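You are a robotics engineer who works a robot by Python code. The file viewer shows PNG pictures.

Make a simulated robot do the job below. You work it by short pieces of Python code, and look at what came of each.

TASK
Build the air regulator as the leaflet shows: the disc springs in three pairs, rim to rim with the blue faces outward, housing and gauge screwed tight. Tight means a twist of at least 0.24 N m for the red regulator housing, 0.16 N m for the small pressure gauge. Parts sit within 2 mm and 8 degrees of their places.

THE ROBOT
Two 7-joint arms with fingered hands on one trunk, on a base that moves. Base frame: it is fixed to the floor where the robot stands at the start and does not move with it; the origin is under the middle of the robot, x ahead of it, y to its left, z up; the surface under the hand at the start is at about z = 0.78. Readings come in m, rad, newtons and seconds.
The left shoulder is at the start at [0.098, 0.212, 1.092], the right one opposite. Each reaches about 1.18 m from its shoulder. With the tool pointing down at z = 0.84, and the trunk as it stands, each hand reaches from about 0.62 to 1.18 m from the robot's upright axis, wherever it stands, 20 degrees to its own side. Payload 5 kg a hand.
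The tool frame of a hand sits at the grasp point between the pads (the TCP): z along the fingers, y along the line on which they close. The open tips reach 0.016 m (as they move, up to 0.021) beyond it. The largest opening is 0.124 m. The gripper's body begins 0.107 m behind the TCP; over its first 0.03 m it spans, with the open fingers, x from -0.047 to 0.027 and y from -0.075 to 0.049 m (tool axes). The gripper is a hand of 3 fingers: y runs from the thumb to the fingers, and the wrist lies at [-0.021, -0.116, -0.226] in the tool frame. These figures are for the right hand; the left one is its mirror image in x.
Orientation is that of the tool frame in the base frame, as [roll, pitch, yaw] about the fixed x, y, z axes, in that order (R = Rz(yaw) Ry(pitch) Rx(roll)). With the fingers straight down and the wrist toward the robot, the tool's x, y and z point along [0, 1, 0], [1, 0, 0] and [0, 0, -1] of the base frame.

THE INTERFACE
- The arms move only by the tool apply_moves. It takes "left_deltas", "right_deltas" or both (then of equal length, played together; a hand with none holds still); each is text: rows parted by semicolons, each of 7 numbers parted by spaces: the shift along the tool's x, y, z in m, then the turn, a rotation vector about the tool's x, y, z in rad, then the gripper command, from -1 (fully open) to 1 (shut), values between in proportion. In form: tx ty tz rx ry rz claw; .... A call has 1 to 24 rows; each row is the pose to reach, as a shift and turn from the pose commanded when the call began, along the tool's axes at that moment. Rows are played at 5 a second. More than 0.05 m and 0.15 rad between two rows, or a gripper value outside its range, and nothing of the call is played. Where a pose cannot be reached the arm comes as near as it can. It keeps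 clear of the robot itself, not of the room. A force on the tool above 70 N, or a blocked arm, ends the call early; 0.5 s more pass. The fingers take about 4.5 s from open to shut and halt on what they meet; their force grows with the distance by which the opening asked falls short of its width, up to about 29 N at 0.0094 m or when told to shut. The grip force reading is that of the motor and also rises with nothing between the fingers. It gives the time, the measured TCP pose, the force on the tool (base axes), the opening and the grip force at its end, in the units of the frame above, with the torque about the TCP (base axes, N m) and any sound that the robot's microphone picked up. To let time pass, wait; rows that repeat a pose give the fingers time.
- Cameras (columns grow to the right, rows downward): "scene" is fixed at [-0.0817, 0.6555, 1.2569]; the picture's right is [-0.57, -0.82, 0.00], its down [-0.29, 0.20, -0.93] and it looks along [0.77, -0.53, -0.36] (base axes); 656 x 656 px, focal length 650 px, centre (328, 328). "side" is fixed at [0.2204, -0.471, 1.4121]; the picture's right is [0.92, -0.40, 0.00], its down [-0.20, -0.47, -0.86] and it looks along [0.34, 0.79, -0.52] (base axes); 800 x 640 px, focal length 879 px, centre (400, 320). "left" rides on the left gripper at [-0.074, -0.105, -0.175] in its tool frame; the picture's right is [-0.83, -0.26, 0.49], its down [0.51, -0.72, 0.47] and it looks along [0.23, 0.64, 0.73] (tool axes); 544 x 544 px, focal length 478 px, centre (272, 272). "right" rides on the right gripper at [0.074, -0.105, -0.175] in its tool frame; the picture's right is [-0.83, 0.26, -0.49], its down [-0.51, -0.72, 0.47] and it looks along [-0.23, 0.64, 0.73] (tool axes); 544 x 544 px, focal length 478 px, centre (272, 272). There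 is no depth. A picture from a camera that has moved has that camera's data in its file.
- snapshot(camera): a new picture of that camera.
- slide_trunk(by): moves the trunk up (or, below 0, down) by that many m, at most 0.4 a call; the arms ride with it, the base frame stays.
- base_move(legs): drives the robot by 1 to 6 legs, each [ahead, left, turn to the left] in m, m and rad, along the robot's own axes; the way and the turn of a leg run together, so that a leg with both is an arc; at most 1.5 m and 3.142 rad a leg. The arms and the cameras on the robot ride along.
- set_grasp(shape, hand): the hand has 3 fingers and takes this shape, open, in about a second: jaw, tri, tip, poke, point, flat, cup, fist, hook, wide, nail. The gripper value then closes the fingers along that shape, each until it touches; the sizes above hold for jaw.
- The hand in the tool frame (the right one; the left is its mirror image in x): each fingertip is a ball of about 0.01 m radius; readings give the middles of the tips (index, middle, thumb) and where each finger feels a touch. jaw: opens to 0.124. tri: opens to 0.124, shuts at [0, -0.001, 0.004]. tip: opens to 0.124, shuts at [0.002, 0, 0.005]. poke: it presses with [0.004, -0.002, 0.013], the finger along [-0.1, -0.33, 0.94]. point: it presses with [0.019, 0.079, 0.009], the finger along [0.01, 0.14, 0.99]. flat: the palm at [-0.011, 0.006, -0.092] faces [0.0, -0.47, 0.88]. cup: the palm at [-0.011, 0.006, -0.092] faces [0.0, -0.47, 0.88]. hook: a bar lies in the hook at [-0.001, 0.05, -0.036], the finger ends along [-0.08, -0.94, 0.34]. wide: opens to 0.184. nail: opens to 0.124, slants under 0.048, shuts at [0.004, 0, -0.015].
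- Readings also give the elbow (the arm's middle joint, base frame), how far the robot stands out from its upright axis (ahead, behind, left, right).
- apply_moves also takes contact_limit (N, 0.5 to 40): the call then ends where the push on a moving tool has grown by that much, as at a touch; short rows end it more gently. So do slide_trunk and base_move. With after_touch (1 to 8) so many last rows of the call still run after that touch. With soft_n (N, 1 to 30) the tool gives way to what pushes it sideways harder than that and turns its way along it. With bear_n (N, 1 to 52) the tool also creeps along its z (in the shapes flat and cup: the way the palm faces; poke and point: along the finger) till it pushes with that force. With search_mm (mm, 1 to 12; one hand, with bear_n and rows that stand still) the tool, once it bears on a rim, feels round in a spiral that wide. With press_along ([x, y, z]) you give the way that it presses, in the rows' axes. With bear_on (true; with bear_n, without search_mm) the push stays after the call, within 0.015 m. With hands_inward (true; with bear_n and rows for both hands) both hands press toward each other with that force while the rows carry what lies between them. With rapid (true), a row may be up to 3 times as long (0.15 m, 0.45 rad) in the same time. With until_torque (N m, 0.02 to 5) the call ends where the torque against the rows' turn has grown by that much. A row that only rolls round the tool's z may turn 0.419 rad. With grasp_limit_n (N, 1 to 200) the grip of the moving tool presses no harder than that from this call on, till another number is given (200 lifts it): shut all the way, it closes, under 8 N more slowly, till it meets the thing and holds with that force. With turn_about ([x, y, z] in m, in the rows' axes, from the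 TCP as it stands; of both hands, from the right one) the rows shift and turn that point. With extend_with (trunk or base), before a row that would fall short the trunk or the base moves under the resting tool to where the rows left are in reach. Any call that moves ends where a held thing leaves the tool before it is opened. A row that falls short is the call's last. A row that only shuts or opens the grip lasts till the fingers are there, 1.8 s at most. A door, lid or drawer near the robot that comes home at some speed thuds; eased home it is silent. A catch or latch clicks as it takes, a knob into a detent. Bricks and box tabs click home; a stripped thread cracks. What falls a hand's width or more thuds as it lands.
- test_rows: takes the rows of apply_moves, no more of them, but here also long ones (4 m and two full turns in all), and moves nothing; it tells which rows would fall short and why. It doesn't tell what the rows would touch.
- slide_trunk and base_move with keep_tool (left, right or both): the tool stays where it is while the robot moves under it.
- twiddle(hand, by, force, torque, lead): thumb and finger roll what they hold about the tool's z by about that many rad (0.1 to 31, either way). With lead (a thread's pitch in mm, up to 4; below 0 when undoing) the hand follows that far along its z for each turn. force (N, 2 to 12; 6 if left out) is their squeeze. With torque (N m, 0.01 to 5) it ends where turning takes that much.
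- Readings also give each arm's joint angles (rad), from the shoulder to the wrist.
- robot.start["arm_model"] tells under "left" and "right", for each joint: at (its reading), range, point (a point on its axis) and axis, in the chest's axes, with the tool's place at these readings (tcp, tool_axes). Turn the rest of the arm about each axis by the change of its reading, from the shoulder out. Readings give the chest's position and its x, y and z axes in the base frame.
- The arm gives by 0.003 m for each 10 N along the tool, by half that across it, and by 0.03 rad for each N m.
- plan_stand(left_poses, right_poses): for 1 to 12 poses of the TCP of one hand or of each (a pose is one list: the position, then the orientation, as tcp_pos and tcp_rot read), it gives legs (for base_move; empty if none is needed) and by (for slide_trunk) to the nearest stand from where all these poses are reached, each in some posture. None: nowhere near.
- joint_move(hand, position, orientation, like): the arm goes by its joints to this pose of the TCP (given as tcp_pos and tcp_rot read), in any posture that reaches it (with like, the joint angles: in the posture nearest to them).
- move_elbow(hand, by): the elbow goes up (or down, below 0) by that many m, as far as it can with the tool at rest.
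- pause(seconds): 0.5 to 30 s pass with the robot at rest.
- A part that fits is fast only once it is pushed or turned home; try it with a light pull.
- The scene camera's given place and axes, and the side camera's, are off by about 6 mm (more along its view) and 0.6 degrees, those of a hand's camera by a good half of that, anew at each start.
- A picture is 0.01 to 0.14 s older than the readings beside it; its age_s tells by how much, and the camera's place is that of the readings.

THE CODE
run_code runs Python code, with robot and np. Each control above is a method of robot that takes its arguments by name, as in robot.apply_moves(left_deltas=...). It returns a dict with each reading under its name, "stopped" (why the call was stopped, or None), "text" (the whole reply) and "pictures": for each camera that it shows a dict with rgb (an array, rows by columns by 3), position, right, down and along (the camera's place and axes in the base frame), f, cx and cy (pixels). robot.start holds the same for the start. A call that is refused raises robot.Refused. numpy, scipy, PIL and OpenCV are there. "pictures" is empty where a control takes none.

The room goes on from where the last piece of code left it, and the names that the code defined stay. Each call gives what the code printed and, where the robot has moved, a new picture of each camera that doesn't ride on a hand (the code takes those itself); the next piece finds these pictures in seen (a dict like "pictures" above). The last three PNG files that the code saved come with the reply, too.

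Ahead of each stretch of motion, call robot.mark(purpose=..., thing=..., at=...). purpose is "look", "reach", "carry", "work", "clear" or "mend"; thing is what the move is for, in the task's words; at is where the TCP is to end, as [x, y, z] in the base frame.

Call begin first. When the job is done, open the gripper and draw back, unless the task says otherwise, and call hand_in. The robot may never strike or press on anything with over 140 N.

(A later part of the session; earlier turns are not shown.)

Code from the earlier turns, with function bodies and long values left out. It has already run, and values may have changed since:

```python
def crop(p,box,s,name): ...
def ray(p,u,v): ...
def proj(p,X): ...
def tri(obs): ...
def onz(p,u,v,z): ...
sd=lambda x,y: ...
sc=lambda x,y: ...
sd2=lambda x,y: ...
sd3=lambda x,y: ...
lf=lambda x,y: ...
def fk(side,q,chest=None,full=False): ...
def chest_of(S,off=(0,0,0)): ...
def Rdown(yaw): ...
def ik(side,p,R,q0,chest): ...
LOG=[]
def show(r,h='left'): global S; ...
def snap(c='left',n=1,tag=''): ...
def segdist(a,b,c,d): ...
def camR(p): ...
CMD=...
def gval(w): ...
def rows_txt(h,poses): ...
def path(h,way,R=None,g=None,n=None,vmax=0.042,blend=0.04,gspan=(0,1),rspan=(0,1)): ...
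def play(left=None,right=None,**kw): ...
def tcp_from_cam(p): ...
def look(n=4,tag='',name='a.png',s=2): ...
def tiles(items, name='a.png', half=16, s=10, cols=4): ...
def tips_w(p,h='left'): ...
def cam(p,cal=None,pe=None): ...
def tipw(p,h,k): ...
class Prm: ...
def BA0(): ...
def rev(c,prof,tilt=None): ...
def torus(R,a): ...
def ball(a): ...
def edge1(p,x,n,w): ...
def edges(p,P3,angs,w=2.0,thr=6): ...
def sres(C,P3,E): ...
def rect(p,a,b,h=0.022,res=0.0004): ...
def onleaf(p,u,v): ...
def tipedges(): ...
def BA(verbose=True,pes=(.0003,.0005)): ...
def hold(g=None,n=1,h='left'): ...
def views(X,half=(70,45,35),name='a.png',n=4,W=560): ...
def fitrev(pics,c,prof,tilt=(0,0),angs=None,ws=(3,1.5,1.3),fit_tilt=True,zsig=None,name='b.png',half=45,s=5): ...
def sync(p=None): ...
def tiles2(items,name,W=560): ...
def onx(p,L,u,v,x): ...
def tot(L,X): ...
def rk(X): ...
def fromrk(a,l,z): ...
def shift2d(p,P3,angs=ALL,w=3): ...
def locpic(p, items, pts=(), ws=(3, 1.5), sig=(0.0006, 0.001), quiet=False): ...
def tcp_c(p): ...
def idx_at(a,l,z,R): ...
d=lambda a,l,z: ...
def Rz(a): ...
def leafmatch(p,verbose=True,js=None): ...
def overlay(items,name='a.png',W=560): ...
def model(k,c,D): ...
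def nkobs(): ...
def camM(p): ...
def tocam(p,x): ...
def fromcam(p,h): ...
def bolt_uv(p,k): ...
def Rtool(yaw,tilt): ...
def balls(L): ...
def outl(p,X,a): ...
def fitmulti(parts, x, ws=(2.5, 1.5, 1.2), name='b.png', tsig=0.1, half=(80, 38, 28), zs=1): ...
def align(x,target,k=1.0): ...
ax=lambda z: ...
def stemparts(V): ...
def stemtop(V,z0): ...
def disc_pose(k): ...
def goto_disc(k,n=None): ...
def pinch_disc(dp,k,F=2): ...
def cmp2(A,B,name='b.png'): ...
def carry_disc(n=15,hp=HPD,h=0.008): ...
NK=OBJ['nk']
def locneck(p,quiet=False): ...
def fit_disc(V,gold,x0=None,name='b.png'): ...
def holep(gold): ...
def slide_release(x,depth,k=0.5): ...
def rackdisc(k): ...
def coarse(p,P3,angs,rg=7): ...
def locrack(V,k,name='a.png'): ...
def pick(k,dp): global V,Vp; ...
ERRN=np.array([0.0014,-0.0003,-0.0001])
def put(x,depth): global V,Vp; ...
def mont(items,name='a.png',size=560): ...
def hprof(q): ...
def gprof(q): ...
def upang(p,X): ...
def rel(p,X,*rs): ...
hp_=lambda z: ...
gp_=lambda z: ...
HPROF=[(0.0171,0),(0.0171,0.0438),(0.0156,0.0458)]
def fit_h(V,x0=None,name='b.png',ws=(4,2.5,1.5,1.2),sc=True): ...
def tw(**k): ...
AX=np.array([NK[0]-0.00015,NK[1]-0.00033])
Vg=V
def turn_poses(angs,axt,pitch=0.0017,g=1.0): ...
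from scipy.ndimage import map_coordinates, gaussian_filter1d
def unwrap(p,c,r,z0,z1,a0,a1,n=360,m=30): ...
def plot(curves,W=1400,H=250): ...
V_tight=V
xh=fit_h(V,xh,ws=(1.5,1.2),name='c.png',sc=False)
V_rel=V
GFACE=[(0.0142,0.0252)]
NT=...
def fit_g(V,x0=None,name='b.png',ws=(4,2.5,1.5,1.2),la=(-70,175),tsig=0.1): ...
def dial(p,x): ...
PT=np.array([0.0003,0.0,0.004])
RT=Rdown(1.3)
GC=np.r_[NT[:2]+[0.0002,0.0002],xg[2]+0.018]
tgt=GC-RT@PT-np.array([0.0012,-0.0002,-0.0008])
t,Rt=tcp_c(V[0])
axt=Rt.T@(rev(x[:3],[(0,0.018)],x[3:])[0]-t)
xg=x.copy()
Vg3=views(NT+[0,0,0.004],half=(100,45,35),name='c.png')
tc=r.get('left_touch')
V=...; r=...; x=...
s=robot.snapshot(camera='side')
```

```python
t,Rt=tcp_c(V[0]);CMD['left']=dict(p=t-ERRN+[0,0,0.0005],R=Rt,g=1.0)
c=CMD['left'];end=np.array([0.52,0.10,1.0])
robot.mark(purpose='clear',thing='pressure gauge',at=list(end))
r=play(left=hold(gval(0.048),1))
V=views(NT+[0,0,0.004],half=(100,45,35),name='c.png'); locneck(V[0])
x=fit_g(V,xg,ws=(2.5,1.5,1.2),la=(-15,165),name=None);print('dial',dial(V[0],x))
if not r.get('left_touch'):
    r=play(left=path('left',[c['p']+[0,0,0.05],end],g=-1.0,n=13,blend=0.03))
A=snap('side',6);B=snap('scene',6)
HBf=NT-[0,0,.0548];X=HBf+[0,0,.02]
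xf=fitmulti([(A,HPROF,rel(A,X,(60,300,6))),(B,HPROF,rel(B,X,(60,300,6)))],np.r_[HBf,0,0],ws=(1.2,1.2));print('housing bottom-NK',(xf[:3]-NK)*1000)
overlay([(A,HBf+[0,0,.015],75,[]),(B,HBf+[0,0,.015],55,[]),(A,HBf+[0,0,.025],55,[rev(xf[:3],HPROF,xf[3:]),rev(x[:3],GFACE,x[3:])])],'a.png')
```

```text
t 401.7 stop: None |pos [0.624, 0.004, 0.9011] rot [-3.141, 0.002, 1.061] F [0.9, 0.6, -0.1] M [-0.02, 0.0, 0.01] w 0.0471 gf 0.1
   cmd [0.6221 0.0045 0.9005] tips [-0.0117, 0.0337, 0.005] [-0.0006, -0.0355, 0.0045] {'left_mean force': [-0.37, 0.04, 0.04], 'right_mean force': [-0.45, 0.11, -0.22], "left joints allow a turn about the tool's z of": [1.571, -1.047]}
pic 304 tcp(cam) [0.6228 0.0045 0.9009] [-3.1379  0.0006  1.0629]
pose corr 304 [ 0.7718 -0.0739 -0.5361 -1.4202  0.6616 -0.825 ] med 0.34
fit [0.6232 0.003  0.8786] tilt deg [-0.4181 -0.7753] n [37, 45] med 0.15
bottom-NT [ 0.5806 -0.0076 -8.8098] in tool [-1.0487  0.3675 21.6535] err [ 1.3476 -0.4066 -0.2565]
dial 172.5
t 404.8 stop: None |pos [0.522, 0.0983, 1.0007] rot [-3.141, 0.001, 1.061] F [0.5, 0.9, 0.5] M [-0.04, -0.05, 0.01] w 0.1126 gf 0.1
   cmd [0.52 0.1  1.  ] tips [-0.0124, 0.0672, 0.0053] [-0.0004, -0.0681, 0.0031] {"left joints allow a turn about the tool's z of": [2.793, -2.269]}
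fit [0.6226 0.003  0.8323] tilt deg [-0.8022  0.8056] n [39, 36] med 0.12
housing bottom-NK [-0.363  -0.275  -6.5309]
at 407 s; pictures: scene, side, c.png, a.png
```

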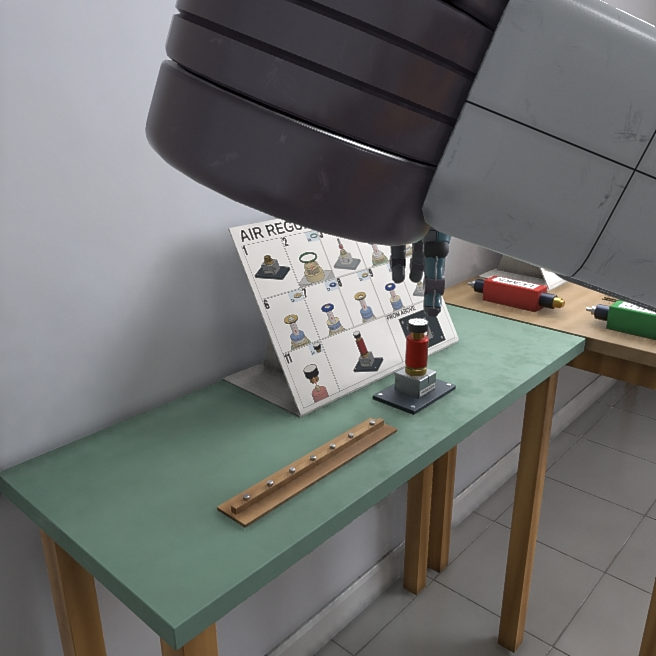

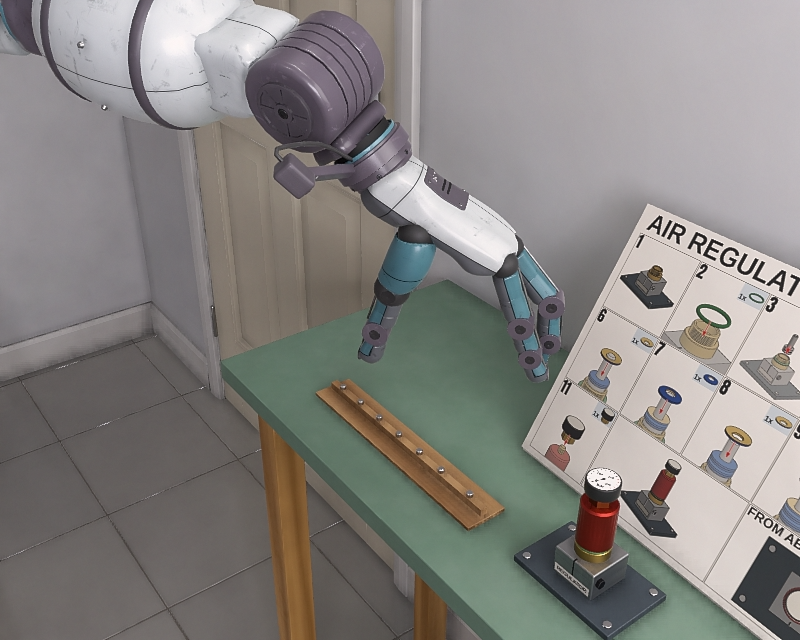

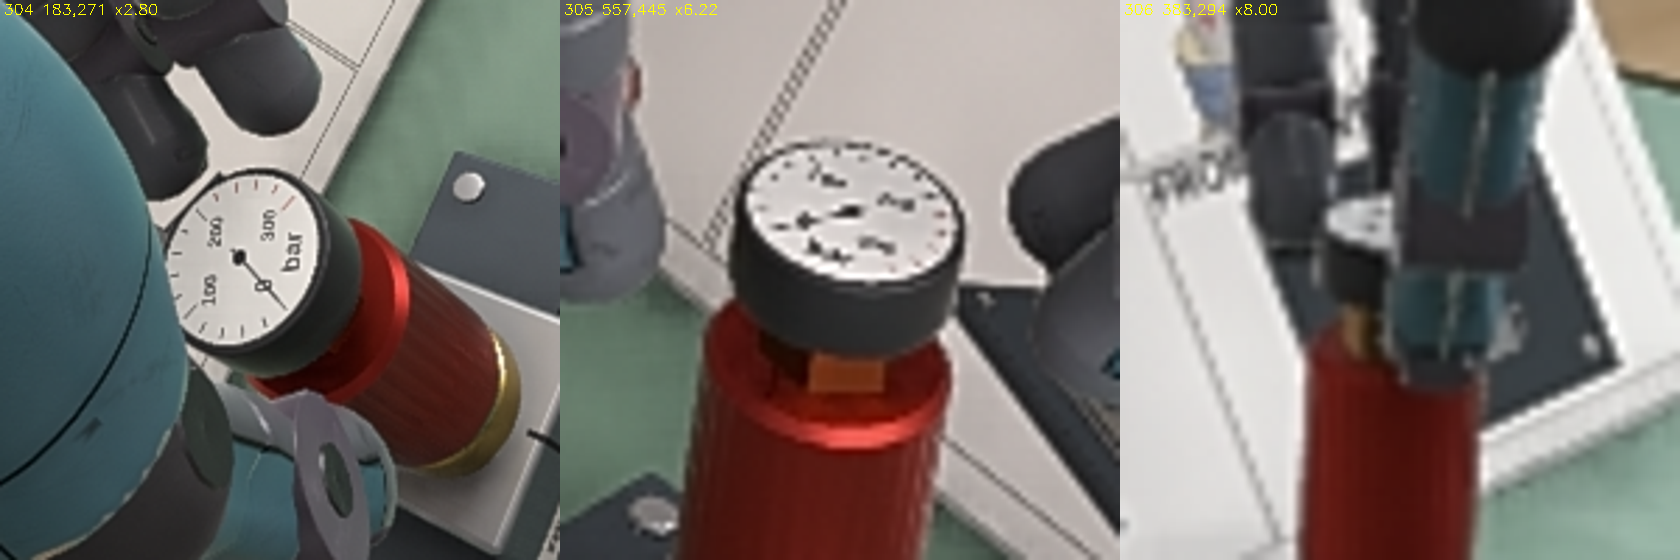

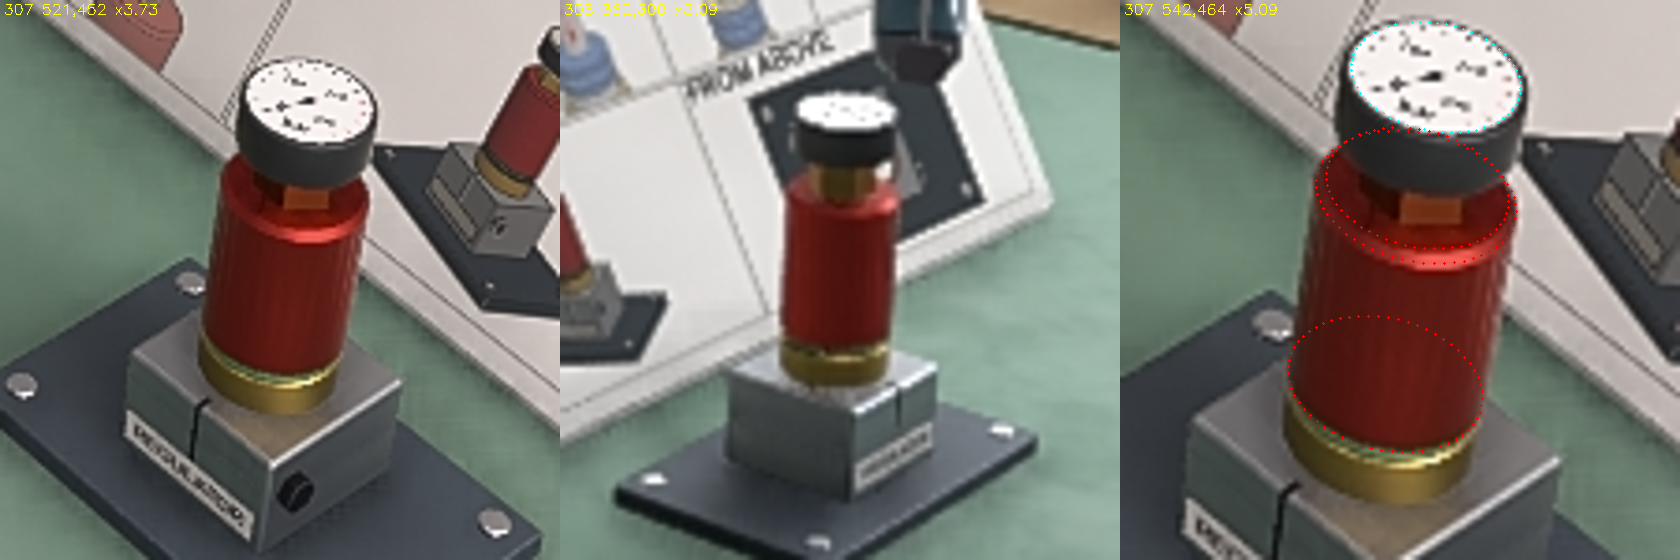

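```python
c=np.r_[AX,xh[2]]
for nm,P_ in(('before tightening',Vg[1]),('tight',V_tight[1]),('released',V_rel[1]),('end',A)):
    u=unwrap(P_,c,0.0171,0.002,0.018,-160,-80)[...,0].mean(0);u=(u-gaussian_filter1d(u,25))*np.hanning(360);an=np.linspace(-160,-80,360)
    print(nm,round(float(np.angle((u*np.exp(2j*np.pi*an/12)).sum())/2/np.pi*12),2))
keys=set().union(*[set(l) for l in LOG])-set(robot.start);print(keys)
for l in LOG:
    if any(w in l.get('text','').lower() for w in('crack','thud','click','sound','heard')): print(l['clock'],[s for s in l['text'].split('\n') if any(w in s.lower() for w in('crack','thud','click','sound','heard'))])
```

```text
before tightening -1.8
tight 1.43
released 2.27
end 2.36
{'stopped in row 2 (left hand)', 'stopped in row 6 (left hand)', 'left_mean force', 'stopped in row 9 (left hand)', "right joints allow a turn about the tool's z of", 'stopped in row 5 (left hand)', 'right_mean force', 'stopped in row 10 (left hand)', 'stopped in row 7 (left hand)', "left joints allow a turn about the tool's z of", 'strokes', 'left_touch', 'fingers rolled'}
at 407 s; pictures: none, as the robot has not moved
```

Request:
hand_in()

```text
Handed in.
```

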